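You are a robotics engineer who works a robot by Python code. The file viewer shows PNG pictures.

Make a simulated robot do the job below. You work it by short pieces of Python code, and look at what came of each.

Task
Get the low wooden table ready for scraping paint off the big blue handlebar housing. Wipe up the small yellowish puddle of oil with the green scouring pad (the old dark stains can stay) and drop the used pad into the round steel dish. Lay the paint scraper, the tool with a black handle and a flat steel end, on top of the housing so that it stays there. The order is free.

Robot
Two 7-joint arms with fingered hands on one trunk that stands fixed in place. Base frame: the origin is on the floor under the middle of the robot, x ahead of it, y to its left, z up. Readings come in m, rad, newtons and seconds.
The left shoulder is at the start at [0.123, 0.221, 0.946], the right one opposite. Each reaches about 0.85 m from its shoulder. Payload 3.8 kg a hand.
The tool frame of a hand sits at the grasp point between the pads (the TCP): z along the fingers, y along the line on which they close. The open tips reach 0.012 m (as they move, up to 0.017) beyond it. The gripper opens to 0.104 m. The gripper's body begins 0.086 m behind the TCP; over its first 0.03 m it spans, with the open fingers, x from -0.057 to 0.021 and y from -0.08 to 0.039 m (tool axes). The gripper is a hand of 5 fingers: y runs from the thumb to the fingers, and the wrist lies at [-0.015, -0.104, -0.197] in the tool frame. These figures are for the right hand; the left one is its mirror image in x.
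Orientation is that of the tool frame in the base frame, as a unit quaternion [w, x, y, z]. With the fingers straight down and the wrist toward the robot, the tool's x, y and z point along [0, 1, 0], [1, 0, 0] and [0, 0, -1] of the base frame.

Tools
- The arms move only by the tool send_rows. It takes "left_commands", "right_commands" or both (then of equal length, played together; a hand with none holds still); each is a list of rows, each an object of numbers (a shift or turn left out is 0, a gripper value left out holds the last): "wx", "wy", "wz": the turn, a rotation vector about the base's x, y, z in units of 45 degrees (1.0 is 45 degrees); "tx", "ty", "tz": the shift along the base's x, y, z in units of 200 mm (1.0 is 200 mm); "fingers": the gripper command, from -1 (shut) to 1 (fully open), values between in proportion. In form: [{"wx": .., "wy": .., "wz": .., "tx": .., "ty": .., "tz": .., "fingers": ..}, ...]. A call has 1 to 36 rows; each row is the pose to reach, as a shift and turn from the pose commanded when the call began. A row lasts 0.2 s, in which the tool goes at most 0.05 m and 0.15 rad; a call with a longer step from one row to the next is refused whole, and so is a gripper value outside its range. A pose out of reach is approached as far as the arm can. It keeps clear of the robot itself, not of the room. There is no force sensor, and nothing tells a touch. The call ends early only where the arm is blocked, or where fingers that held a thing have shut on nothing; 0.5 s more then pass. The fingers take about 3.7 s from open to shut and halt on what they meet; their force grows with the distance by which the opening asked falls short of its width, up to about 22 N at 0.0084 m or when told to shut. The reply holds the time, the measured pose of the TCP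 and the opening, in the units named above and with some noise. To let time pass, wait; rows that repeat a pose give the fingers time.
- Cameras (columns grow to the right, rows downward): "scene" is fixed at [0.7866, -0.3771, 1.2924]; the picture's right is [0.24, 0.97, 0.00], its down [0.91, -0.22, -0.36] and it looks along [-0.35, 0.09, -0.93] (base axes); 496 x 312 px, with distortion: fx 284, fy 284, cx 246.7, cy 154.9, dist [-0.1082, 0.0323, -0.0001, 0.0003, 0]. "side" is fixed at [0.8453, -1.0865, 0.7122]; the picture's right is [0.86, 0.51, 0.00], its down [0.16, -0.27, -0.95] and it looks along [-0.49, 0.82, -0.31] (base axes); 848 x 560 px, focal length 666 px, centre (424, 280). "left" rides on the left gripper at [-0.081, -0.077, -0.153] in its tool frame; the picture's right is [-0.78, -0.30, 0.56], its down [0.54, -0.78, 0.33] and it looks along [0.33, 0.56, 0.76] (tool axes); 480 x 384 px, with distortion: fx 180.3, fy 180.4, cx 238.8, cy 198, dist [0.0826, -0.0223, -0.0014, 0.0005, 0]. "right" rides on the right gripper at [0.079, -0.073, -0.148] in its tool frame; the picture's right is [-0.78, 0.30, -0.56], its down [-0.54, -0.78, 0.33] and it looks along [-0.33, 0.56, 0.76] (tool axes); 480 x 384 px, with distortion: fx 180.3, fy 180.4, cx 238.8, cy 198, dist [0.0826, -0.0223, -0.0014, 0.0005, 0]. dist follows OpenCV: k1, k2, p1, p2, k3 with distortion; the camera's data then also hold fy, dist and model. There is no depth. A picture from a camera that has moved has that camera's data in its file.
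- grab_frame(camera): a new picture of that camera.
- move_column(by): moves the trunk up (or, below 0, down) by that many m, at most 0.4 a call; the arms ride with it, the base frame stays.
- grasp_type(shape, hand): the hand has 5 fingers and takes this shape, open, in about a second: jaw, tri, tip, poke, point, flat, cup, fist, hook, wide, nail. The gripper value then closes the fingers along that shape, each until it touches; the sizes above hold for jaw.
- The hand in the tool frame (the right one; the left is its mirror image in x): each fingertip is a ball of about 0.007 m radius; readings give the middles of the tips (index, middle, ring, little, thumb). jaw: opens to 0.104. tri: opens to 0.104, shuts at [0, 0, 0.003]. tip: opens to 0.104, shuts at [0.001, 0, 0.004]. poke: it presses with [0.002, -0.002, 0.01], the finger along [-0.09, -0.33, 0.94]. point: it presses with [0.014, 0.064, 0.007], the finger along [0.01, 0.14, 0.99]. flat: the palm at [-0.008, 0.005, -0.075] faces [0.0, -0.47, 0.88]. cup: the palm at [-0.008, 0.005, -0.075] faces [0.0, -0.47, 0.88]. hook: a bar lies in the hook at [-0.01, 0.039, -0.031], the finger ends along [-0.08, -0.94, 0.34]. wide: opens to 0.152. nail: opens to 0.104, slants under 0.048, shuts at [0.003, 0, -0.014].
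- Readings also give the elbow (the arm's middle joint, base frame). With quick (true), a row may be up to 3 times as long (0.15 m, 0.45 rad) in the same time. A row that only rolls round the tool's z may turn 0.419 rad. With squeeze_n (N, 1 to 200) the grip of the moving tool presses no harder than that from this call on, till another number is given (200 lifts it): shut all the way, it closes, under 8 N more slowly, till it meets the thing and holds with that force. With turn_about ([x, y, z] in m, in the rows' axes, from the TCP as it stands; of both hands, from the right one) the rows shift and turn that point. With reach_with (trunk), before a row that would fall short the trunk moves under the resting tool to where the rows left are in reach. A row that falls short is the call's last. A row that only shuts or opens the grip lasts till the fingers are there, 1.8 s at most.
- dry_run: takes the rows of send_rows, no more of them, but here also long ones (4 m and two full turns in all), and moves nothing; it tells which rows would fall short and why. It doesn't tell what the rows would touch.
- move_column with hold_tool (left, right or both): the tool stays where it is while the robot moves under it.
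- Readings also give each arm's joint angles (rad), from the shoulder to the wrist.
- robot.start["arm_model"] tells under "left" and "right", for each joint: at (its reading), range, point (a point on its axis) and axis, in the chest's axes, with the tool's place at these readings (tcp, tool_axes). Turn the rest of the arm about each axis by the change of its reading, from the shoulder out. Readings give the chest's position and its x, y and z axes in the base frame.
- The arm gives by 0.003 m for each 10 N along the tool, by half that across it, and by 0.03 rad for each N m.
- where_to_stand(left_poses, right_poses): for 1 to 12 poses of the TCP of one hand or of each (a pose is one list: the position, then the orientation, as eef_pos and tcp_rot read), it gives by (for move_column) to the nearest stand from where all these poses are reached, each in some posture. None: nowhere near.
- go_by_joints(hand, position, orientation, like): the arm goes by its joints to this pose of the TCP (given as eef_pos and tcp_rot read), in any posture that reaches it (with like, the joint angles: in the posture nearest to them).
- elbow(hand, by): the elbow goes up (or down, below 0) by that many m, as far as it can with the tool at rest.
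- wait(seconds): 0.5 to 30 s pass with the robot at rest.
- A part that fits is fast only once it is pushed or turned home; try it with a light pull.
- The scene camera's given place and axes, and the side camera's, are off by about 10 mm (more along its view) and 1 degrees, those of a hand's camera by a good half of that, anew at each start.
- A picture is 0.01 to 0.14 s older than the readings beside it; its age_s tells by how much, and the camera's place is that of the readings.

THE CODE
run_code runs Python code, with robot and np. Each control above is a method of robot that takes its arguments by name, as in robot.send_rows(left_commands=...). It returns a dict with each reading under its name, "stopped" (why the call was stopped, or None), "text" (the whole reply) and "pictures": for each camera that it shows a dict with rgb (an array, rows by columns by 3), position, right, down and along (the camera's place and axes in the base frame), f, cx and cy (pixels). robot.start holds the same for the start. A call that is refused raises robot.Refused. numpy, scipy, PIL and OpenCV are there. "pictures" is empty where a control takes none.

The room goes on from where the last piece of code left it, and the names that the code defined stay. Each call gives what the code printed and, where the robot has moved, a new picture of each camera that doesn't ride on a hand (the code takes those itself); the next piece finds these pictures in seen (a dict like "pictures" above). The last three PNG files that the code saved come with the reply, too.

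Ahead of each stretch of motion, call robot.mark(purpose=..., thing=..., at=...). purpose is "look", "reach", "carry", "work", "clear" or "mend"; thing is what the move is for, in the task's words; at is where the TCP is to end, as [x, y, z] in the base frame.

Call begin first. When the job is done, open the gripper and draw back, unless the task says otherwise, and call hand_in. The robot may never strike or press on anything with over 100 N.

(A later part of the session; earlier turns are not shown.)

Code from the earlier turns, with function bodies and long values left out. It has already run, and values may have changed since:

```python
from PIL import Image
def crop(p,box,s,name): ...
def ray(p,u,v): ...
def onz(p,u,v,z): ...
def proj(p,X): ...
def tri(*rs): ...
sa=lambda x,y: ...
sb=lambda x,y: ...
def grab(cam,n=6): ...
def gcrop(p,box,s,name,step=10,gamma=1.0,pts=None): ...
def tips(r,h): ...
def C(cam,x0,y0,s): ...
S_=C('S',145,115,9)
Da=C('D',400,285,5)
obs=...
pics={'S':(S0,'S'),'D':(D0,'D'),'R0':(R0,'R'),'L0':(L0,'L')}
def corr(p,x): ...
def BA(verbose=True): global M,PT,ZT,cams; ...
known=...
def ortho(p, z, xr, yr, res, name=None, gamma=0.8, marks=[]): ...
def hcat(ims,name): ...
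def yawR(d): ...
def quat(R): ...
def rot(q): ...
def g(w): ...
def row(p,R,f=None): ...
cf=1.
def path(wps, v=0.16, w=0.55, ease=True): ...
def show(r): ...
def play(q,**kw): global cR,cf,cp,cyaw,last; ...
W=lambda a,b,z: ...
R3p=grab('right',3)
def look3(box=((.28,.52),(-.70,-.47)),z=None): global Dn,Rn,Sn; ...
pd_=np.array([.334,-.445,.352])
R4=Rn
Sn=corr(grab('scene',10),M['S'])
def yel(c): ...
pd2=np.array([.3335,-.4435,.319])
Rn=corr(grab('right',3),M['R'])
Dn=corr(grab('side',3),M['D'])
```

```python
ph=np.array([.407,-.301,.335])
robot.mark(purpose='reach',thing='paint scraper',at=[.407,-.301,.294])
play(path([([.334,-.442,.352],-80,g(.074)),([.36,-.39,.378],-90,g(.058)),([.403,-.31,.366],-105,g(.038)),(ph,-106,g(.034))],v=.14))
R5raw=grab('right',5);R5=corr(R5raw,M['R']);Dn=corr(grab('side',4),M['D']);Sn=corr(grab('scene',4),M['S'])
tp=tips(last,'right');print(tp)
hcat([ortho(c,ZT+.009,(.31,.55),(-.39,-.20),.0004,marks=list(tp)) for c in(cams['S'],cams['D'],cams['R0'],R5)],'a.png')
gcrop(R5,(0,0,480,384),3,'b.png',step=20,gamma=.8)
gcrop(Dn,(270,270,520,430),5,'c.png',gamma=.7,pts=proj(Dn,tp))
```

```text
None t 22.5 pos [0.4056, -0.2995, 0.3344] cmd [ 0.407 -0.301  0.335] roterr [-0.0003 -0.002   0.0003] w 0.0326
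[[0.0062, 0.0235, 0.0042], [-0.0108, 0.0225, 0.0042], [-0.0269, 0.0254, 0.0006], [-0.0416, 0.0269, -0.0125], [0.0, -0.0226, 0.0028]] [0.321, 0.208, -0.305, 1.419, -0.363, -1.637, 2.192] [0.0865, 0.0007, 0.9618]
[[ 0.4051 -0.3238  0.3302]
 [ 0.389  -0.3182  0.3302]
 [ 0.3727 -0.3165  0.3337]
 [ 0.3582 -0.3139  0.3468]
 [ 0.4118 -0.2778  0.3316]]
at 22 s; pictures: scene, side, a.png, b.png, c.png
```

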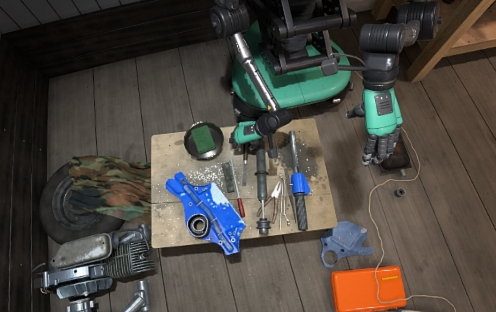

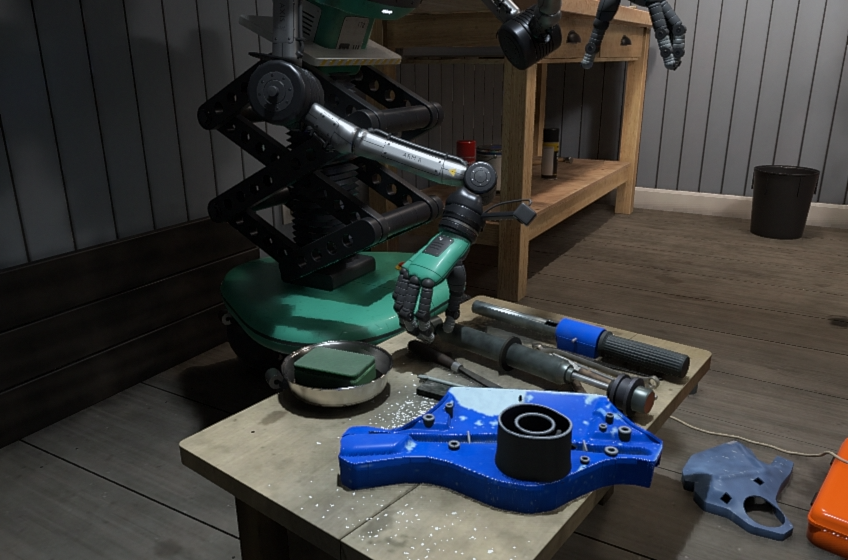

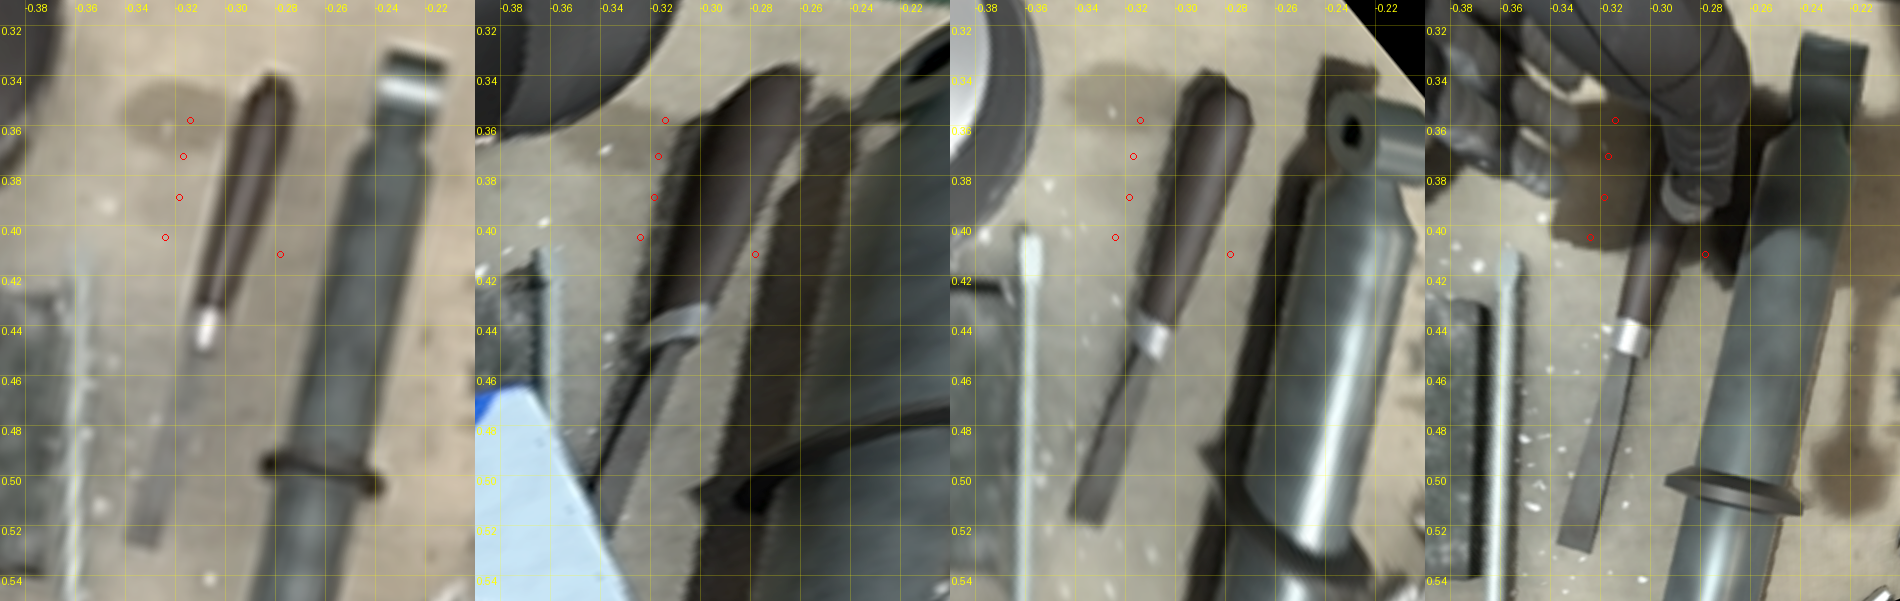

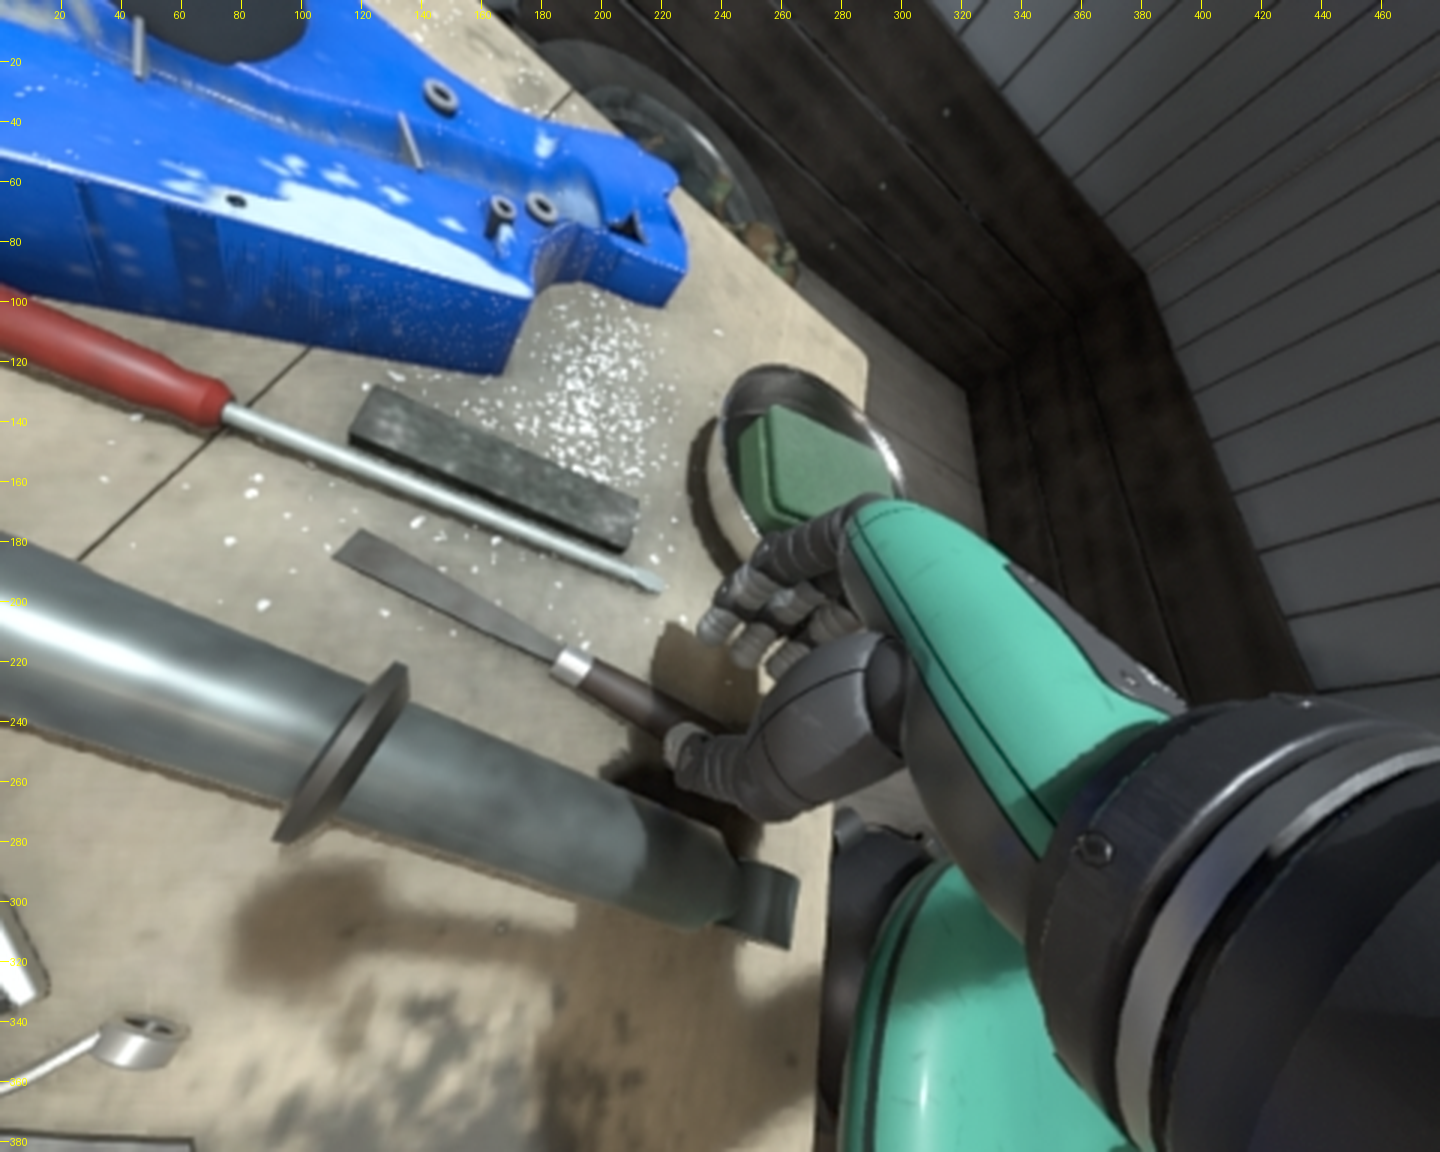

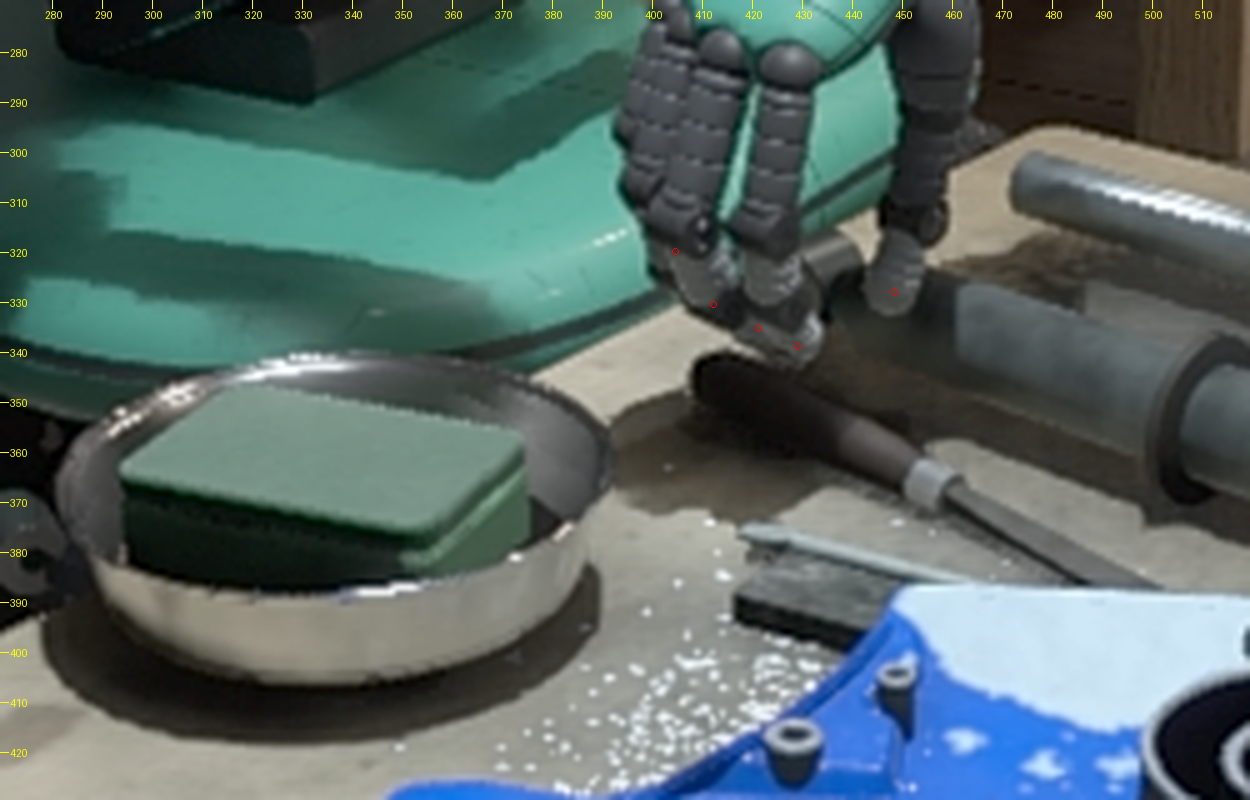

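```python
pics['R5']=(R5raw,'R');Q_=C('R5',0,0,3)
for k,v in{'boss3':(441,95),'boss4':(541,206),'boss5':(503,207),'hhole':(236,202),'bl1':(333,555),'bl2':(359,529),'ferrule':(572,665),'T_pf':(719,332),'sdriver':(228,411)}.items():obs[k].append(Q_(*v))
G_=C('D',270,270,5);known+=[(G_(892,288),tp[4],1.)]
BA(False)
for k in('dish','ferrule','bl1','bl2','boss3','boss4','boss5','bA','ring','hhole'):print(k,PT[k],np.round([proj(cams[c],PT[k])[0]-(u,v) for c,u,v in obs[k]],1).ravel())
hcat([ortho(cams['R5'],z,(.34,.54),(-.36,-.21),.00025,marks=list(tp),gamma=.55) for z in(ZT+.008,.308)],'a.png')
```

```text
{'S': array([-0.0031, -0.0023,  0.0082, -0.0153, -0.0052,  0.0059]), 'D': array([-0.0024, -0.0017,  0.0012, -0.0056,  0.0084,  0.0082]), 'R': array([ 0.0035,  0.0021, -0.0203, -0.0017, -0.0019, -0.0066]), 'L': array([ 0.0017, -0.0023,  0.0047,  0.0045,  0.0064, -0.0013])} 0.28042445812129396 [0.0009 0.0005 0.0005 0.001 ]
dish [ 0.3304 -0.4403  0.2913] [-0.4  0.1 -0.  -0.3  0.1 -0.   0.2  0. ]
ferrule [ 0.4427 -0.3094  0.2883] [-1.4 -0.1 -0.1  0.1  0.2  0.2  0.1 -0.5]
bl1 [ 0.5301 -0.3285  0.2822] [ 0.  -0.1 -0.   0.2 -0.  -0.3  0.1  0.1]
bl2 [ 0.5263 -0.3415  0.2817] [ 0.3 -0.1 -0.1 -0.  -0.7 -0.1  0.4 -0.1]
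boss3 [ 0.5544 -0.5307  0.3173] [ 0.3  0.1  0.1 -0.3  0.   0.2  0.4 -0.4 -0.   0.3]
boss4 [ 0.5064 -0.5014  0.3213] [ 0.1  0.2 -0.   0.   0.3  0.1  0.2 -0.1  0.2  0.2]
boss5 [ 0.5191 -0.4763  0.3281] [ 0.7 -0.1 -0.3 -0.1 -0.2  0.4  0.1 -0.6 -0.1  0.4]
bA [ 0.6849 -0.4208  0.3204] [ 0.1  0.1  0.1 -0.   0.1  0.1]
ring [ 0.6378 -0.5116  0.3574] [ 0.1 -0.  -0.3 -0.   0.2 -0.4 -0.2  0.5]
hhole [ 0.5821 -0.4132  0.3244] [-0.3 -0.2 -0.3 -0.2 -0.1  0.6 -0.3  0. ]
at 22 s; pictures: a.png
```

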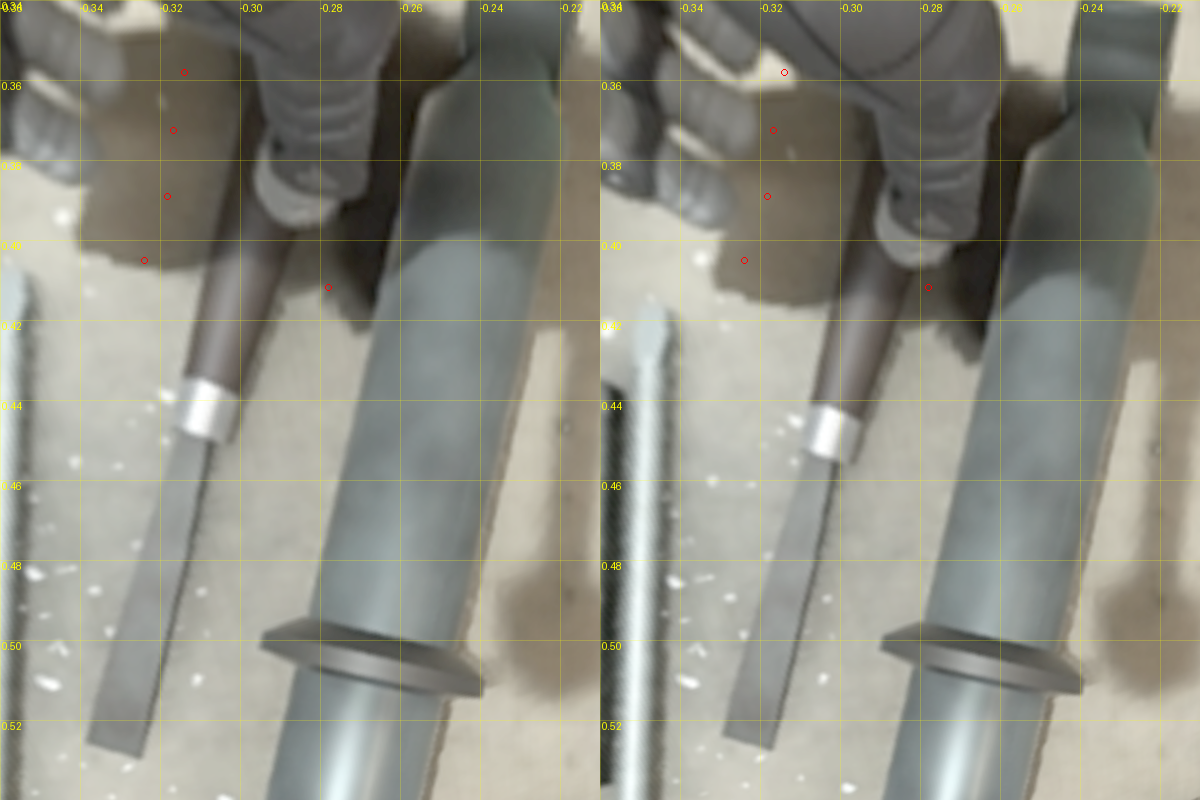

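```python
pg=np.array([.410,-.3026,.2932])
robot.mark(purpose='reach',thing='paint scraper',at=list(pg))
play(path([([.4098,-.3026,.318],-106,g(.028)),(pg,-106,g(.028))],v=.05))
def look(box1=(130,150,330,330),box2=(370,290,540,410)):
    global Rn,Dn,Sn,tp
    Rn=corr(grab('right',4),M['R']);Dn=corr(grab('side',4),M['D']);Sn=corr(grab('scene',4),M['S']);tp=tips(last,'right');print(tp)
    gcrop(Rn,box1,5,'b.png',step=20,gamma=.6)
    gcrop(Dn,box2,6,'c.png',gamma=.6,pts=proj(Dn,tp))
look()
```

```text
None t 24.2 pos [0.4091, -0.3012, 0.2929] cmd [ 0.41   -0.3026  0.2932] roterr [-0.0006 -0.004   0.0003] w 0.0262
[[0.0055, 0.0212, 0.005], [-0.0105, 0.0216, 0.0041], [-0.0264, 0.0224, 0.0005], [-0.0423, 0.0237, -0.0116], [0.0, -0.0221, 0.0027]] [0.414, 0.23, -0.405, 1.203, -0.291, -1.524, 2.295] [0.0868, 0.0007, 0.9613]
[[ 0.4086 -0.3231  0.2879]
 [ 0.3931 -0.3191  0.2887]
 [ 0.3776 -0.3155  0.2923]
 [ 0.3619 -0.3123  0.3043]
 [ 0.4152 -0.28    0.2902]]
at 24 s; pictures: scene, side, b.png, c.png
```

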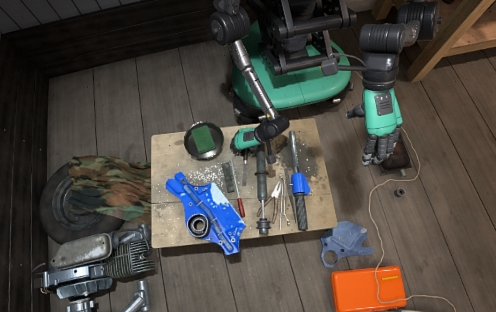

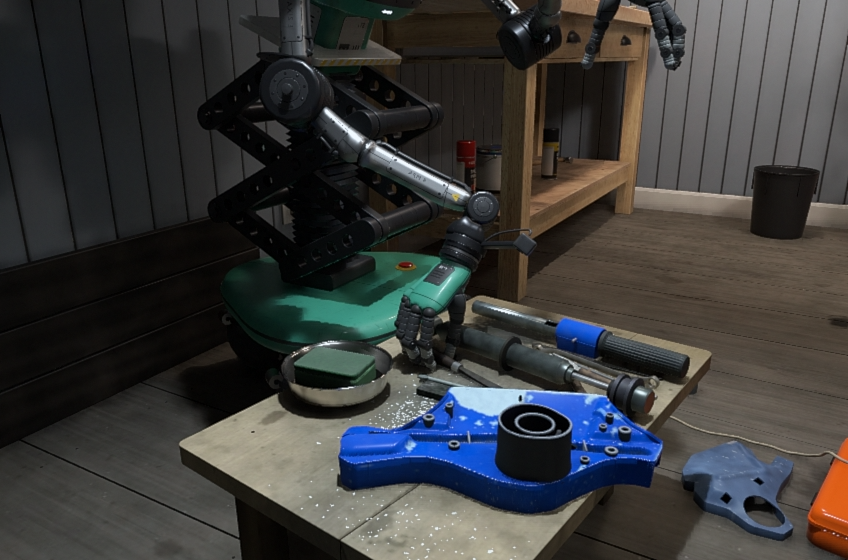

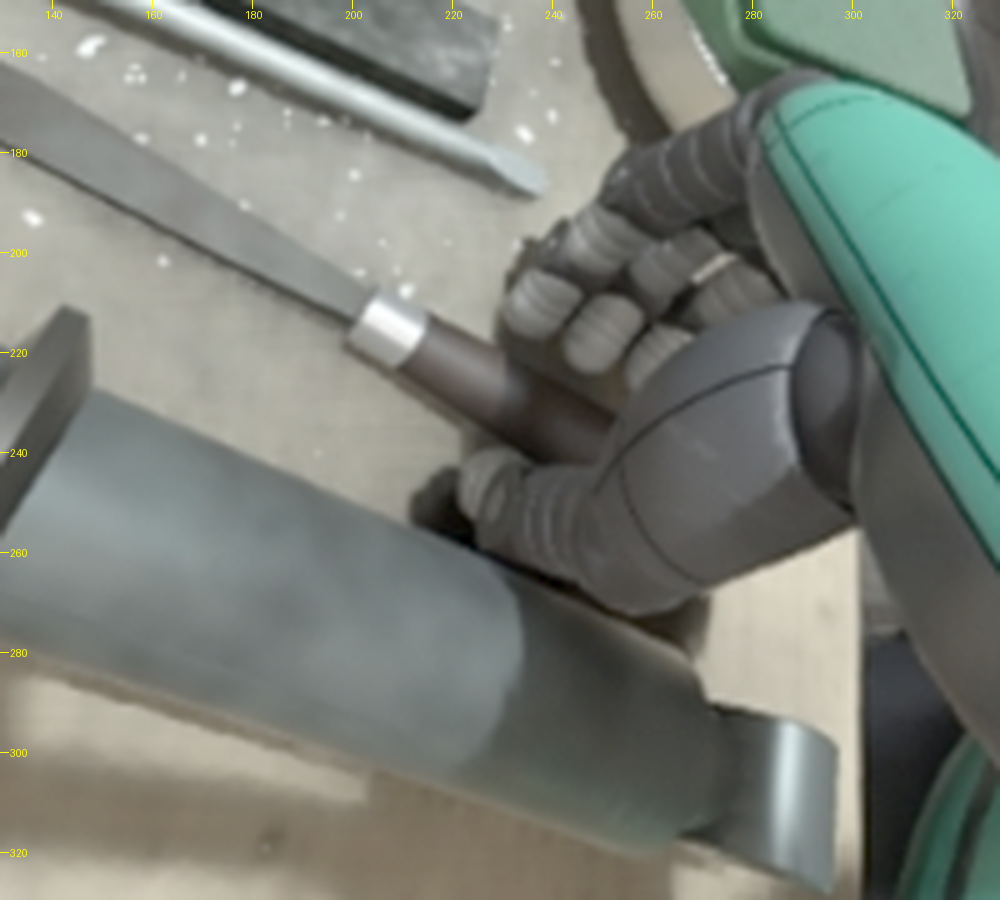

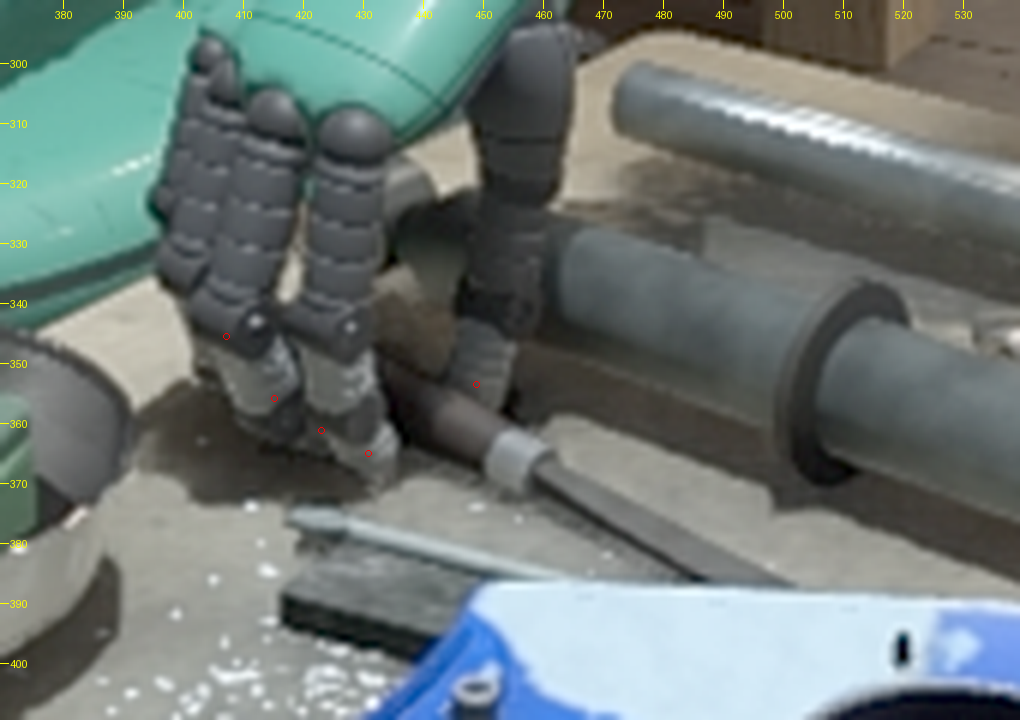

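```python
robot.mark(purpose='reach',thing='paint scraper',at=list(pg))
play([np.r_[pg,-106,-1]],squeeze_n=10)
look((90,130,330,330))
Rg=Rn;rg=last
```

```text
None t 25.5 pos [0.4091, -0.3012, 0.2924] cmd [ 0.41   -0.3026  0.2932] roterr [-0.0003 -0.002   0.0003] w 0.0155
[[0.0059, 0.0157, 0.0035], [-0.0121, 0.0162, 0.0032], [-0.0281, 0.015, -0.0001], [-0.0425, 0.0116, -0.0128], [0.0008, -0.0154, 0.0034]] [0.415, 0.23, -0.403, 1.201, -0.291, -1.522, 2.293] [0.0868, 0.0006, 0.9613]
[[ 0.4105 -0.3179  0.2889]
 [ 0.393  -0.3134  0.2892]
 [ 0.378  -0.3079  0.2924]
 [ 0.365  -0.3006  0.3051]
 [ 0.4141 -0.2866  0.289 ]]
at 25 s; pictures: scene, side, b.png, c.png
```

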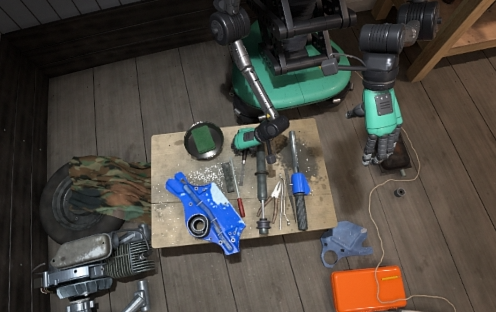

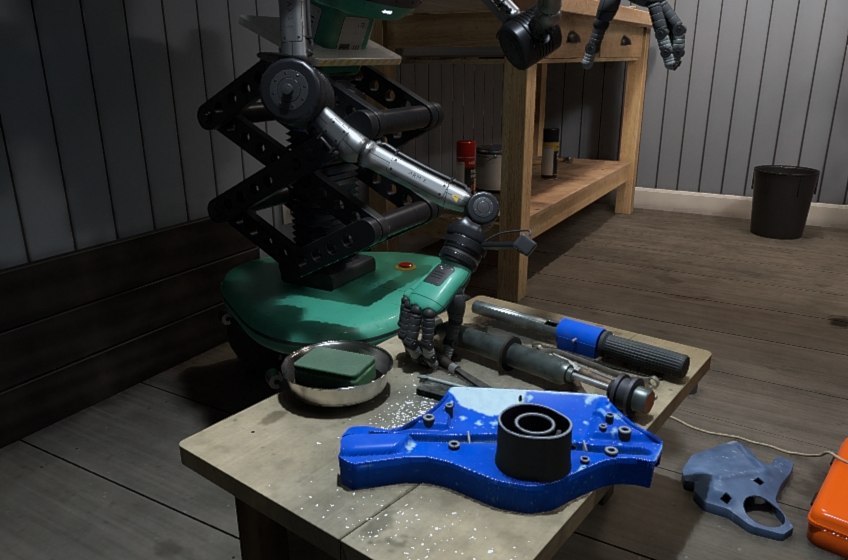

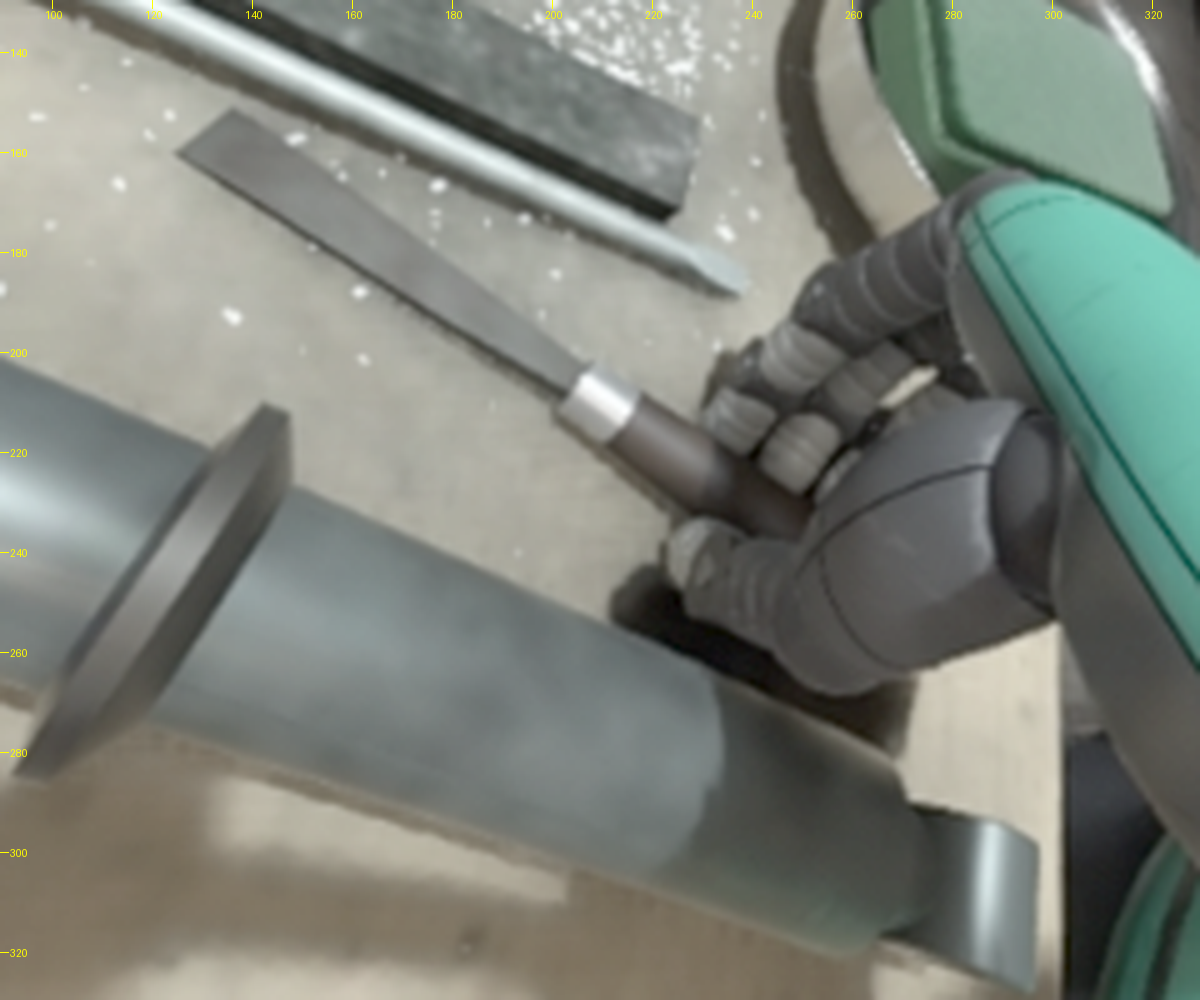

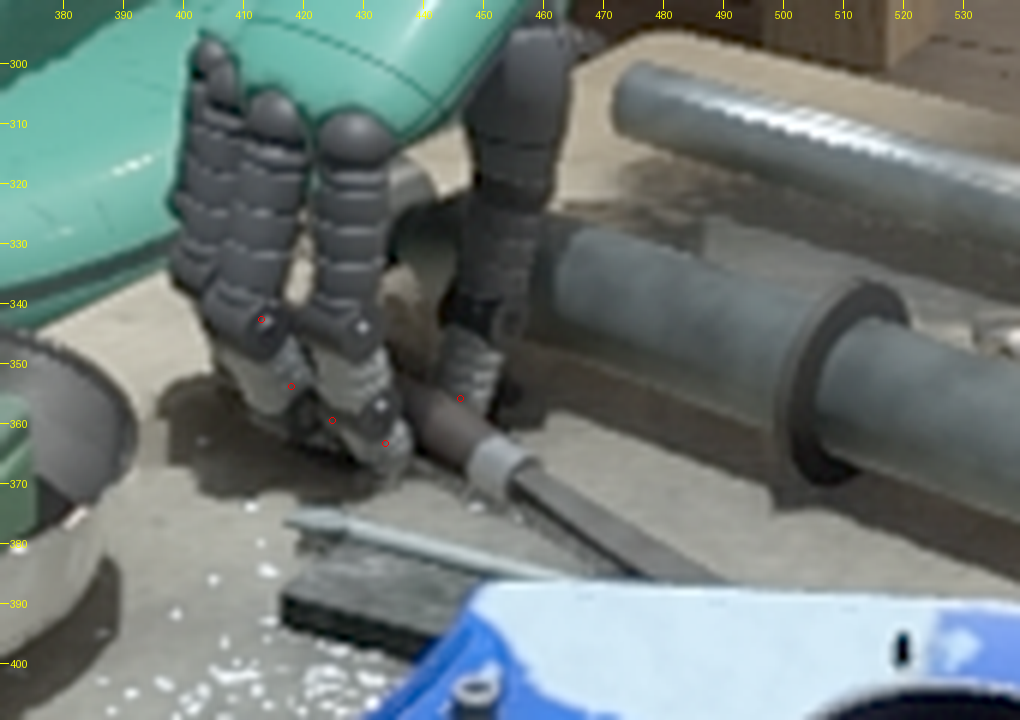

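```python
H_=lambda x,y:(90+x/5-.5,130+y/5-.5)
b1=onz(Rg,*H_(177,153),.2822);b2=onz(Rg,*H_(234,108),.2822);fe=onz(Rg,*H_(600,405),.2883)
tipw=(b1+b2)/2;d=tipw-fe;print(b1,b2,fe,np.degrees(np.arctan2(d[1],d[0])),np.linalg.norm(d))
Rt=rot(rg['right_tcp_rot']);pt=np.array(rg['right_eef_pos'])
tipT=Rt.inv().apply(tipw-pt);feT=Rt.inv().apply(fe-pt);print(tipT,feT)
# housing features
Q5=C('R5',0,0,3)
def T(*o): return tri(*[ray(cams[c],u,v) for c,u,v in o])
for nme,o in {'rib1a':(Q5(401,116),Da(348,790),S_(468,817)),'rib1b':(Q5(420,168),Da(341,732),S_(518,775)),'spotA':(Q5(451,224),Da(315,664),S_(557,715)),'spotB':(Q5(390,194),Da(394,689),S_(571,765)),'spotC':(Q5(340,177),Da(468,690),S_(600,798)),'rib2a':(Q5(138,19),S_(598,958)),'rib2b':(Q5(141,78),S_(646,928)),'rib3a':(Da(932,828),S_(658,1082)),'rib3b':(Da(918,778),S_(695,1052)),'spotD':(Q5(545,145),Da(52,800),S_(340,714))}.items():print(nme,*T(*o))
def outline(p,ang):
    u=np.array([np.cos(np.radians(ang)),np.sin(np.radians(ang)),0]);v=np.array([-u[1],u[0],0])
    pr=[(-.072,.005),(-.058,.0108),(0,.009),(.027,.007),(.04,.006),(.041,.0045),(.123,.007)]
    return np.array([p+s*u+r*v for s,r in pr]+[p+s*u-r*v for s,r in pr[::-1]])
pp=np.array([.560,-.498,0])
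hcat([ortho(c,.313,(.44,.74),(-.60,-.37),.0004,marks=[outline(pp,30)]) for c in(cams['S'],cams['D'],cams['R5'])],'a.png')
```

```text
[ 0.5272 -0.3408  0.2822] [ 0.5219 -0.3543  0.2822] [ 0.4411 -0.3142  0.2883] -21.792021017869416 0.09002602485461286
[0.1237 0.0128 0.0104] [0.0344 0.0037 0.0042]
rib1a [ 0.5643 -0.512   0.3112] [0.000625878693420474, 0.00037224237157919965, 0.0009426804979233376]
rib1b [ 0.5521 -0.4905  0.3108] [0.0012417561438001648, 0.0005999979983223752, 0.001710946904582379]
spotA [ 0.5345 -0.4701  0.3128] [0.00015473301292906933, 0.00013447498455751488, 0.00017051958379428039]
spotB [ 0.5549 -0.4687  0.3112] [0.000748487510367336, 0.0005733306604395484, 0.00020484023071333247]
spotC [ 0.5698 -0.4609  0.3117] [0.00047511759666477325, 0.0004102234314388255, 0.0006409744044921892]
rib2a [ 0.6297 -0.4735  0.3148] [0.0005438935363532476, 0.0005438935363530824]
rib2b [ 0.6221 -0.454   0.3112] [0.0008999557600753551, 0.0008999557600754829]
rib3a [ 0.6794 -0.4613  0.3098] [0.00025833839625775636, 0.00025833839625762187]
rib3b [ 0.6717 -0.4455  0.311 ] [0.0006437025656209509, 0.0006437025656211488]
spotD [ 0.5134 -0.5525  0.3145] [0.00022959869417246267, 0.0007923506348944661, 0.0009731749629430807]
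at 25 s; pictures: a.png
```

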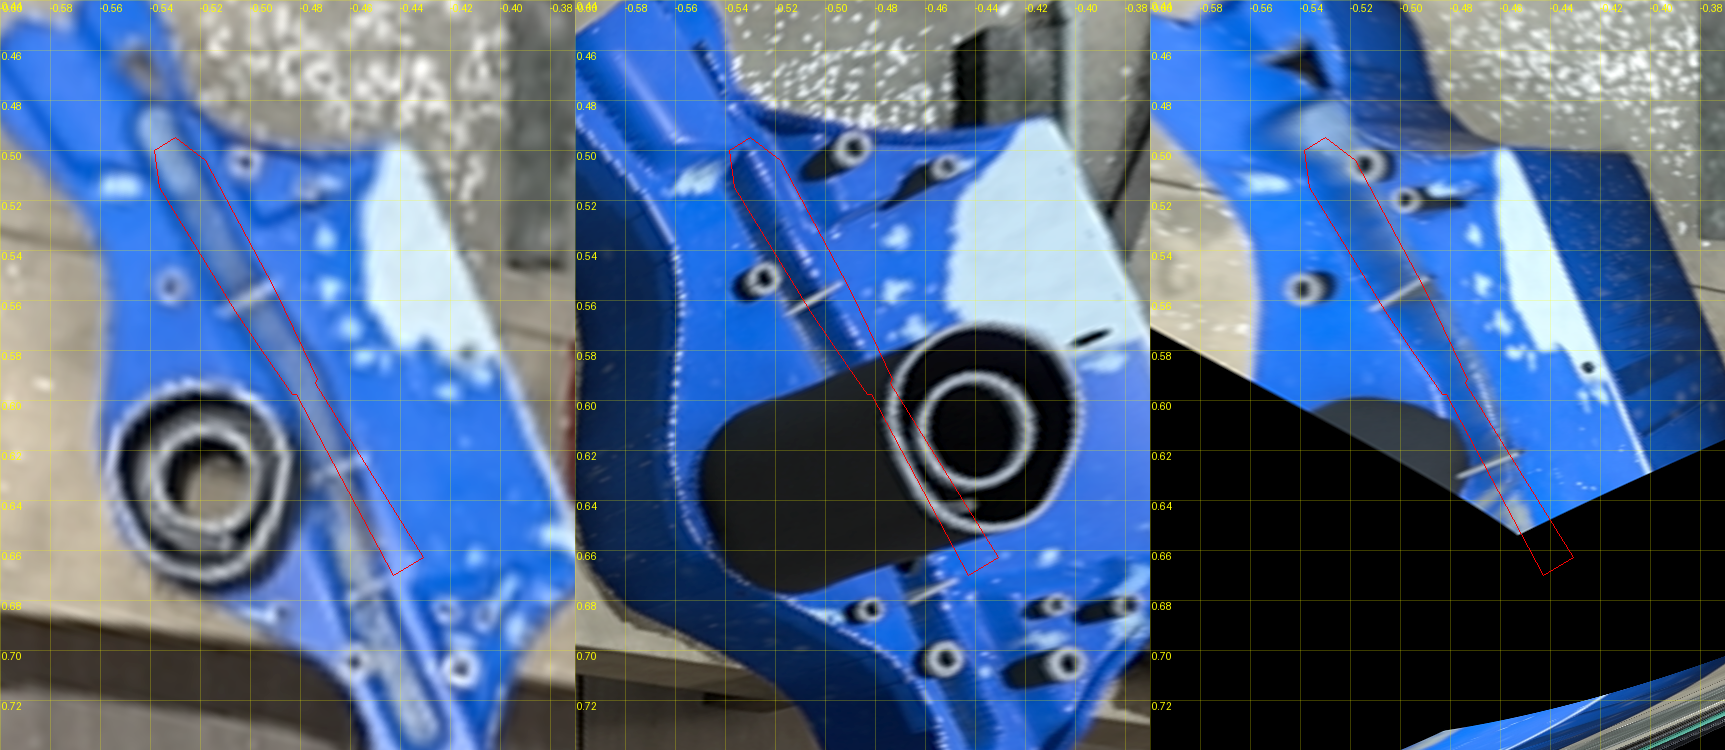

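```python
pp=np.array([.5505,-.500,.346])
robot.mark(purpose='carry',thing='paint scraper onto the blue housing',at=[.5505,-.500,.3255])
q=path([([.4105,-.303,.338],-106,-1),([.44,-.35,.374],-92,-1),([.535,-.485,.371],-54,-1),(pp,-51.2,-1)],v=.12)
play(q)
look((40,60,330,330),(380,290,660,500))
hcat([ortho(c,.34,(.44,.74),(-.60,-.37),.0004,marks=[outline(np.array(last['right_eef_pos']),33)]) for c in(Sn,Dn,Rn)],'a.png')
```

```text
None t 28.9 pos [0.5512, -0.4985, 0.345] cmd [ 0.5505 -0.5     0.346 ] roterr [0.     0.     0.0017] w 0.0138
[[0.0059, 0.0157, 0.0035], [-0.0111, 0.0158, 0.0034], [-0.0269, 0.0152, 0.0001], [-0.0425, 0.0116, -0.0128], [-0.001, -0.0151, 0.0027]] [0.614, 0.667, -0.442, 1.012, 0.086, -0.747, 1.299] [0.087, 0.0005, 0.9611]
[[ 0.5657 -0.507   0.3415]
 [ 0.5525 -0.5178  0.3416]
 [ 0.5398 -0.5272  0.3449]
 [ 0.5254 -0.5342  0.3578]
 [ 0.5409 -0.4874  0.3423]]
at 29 s; pictures: scene, side, b.png, c.png, a.png
```

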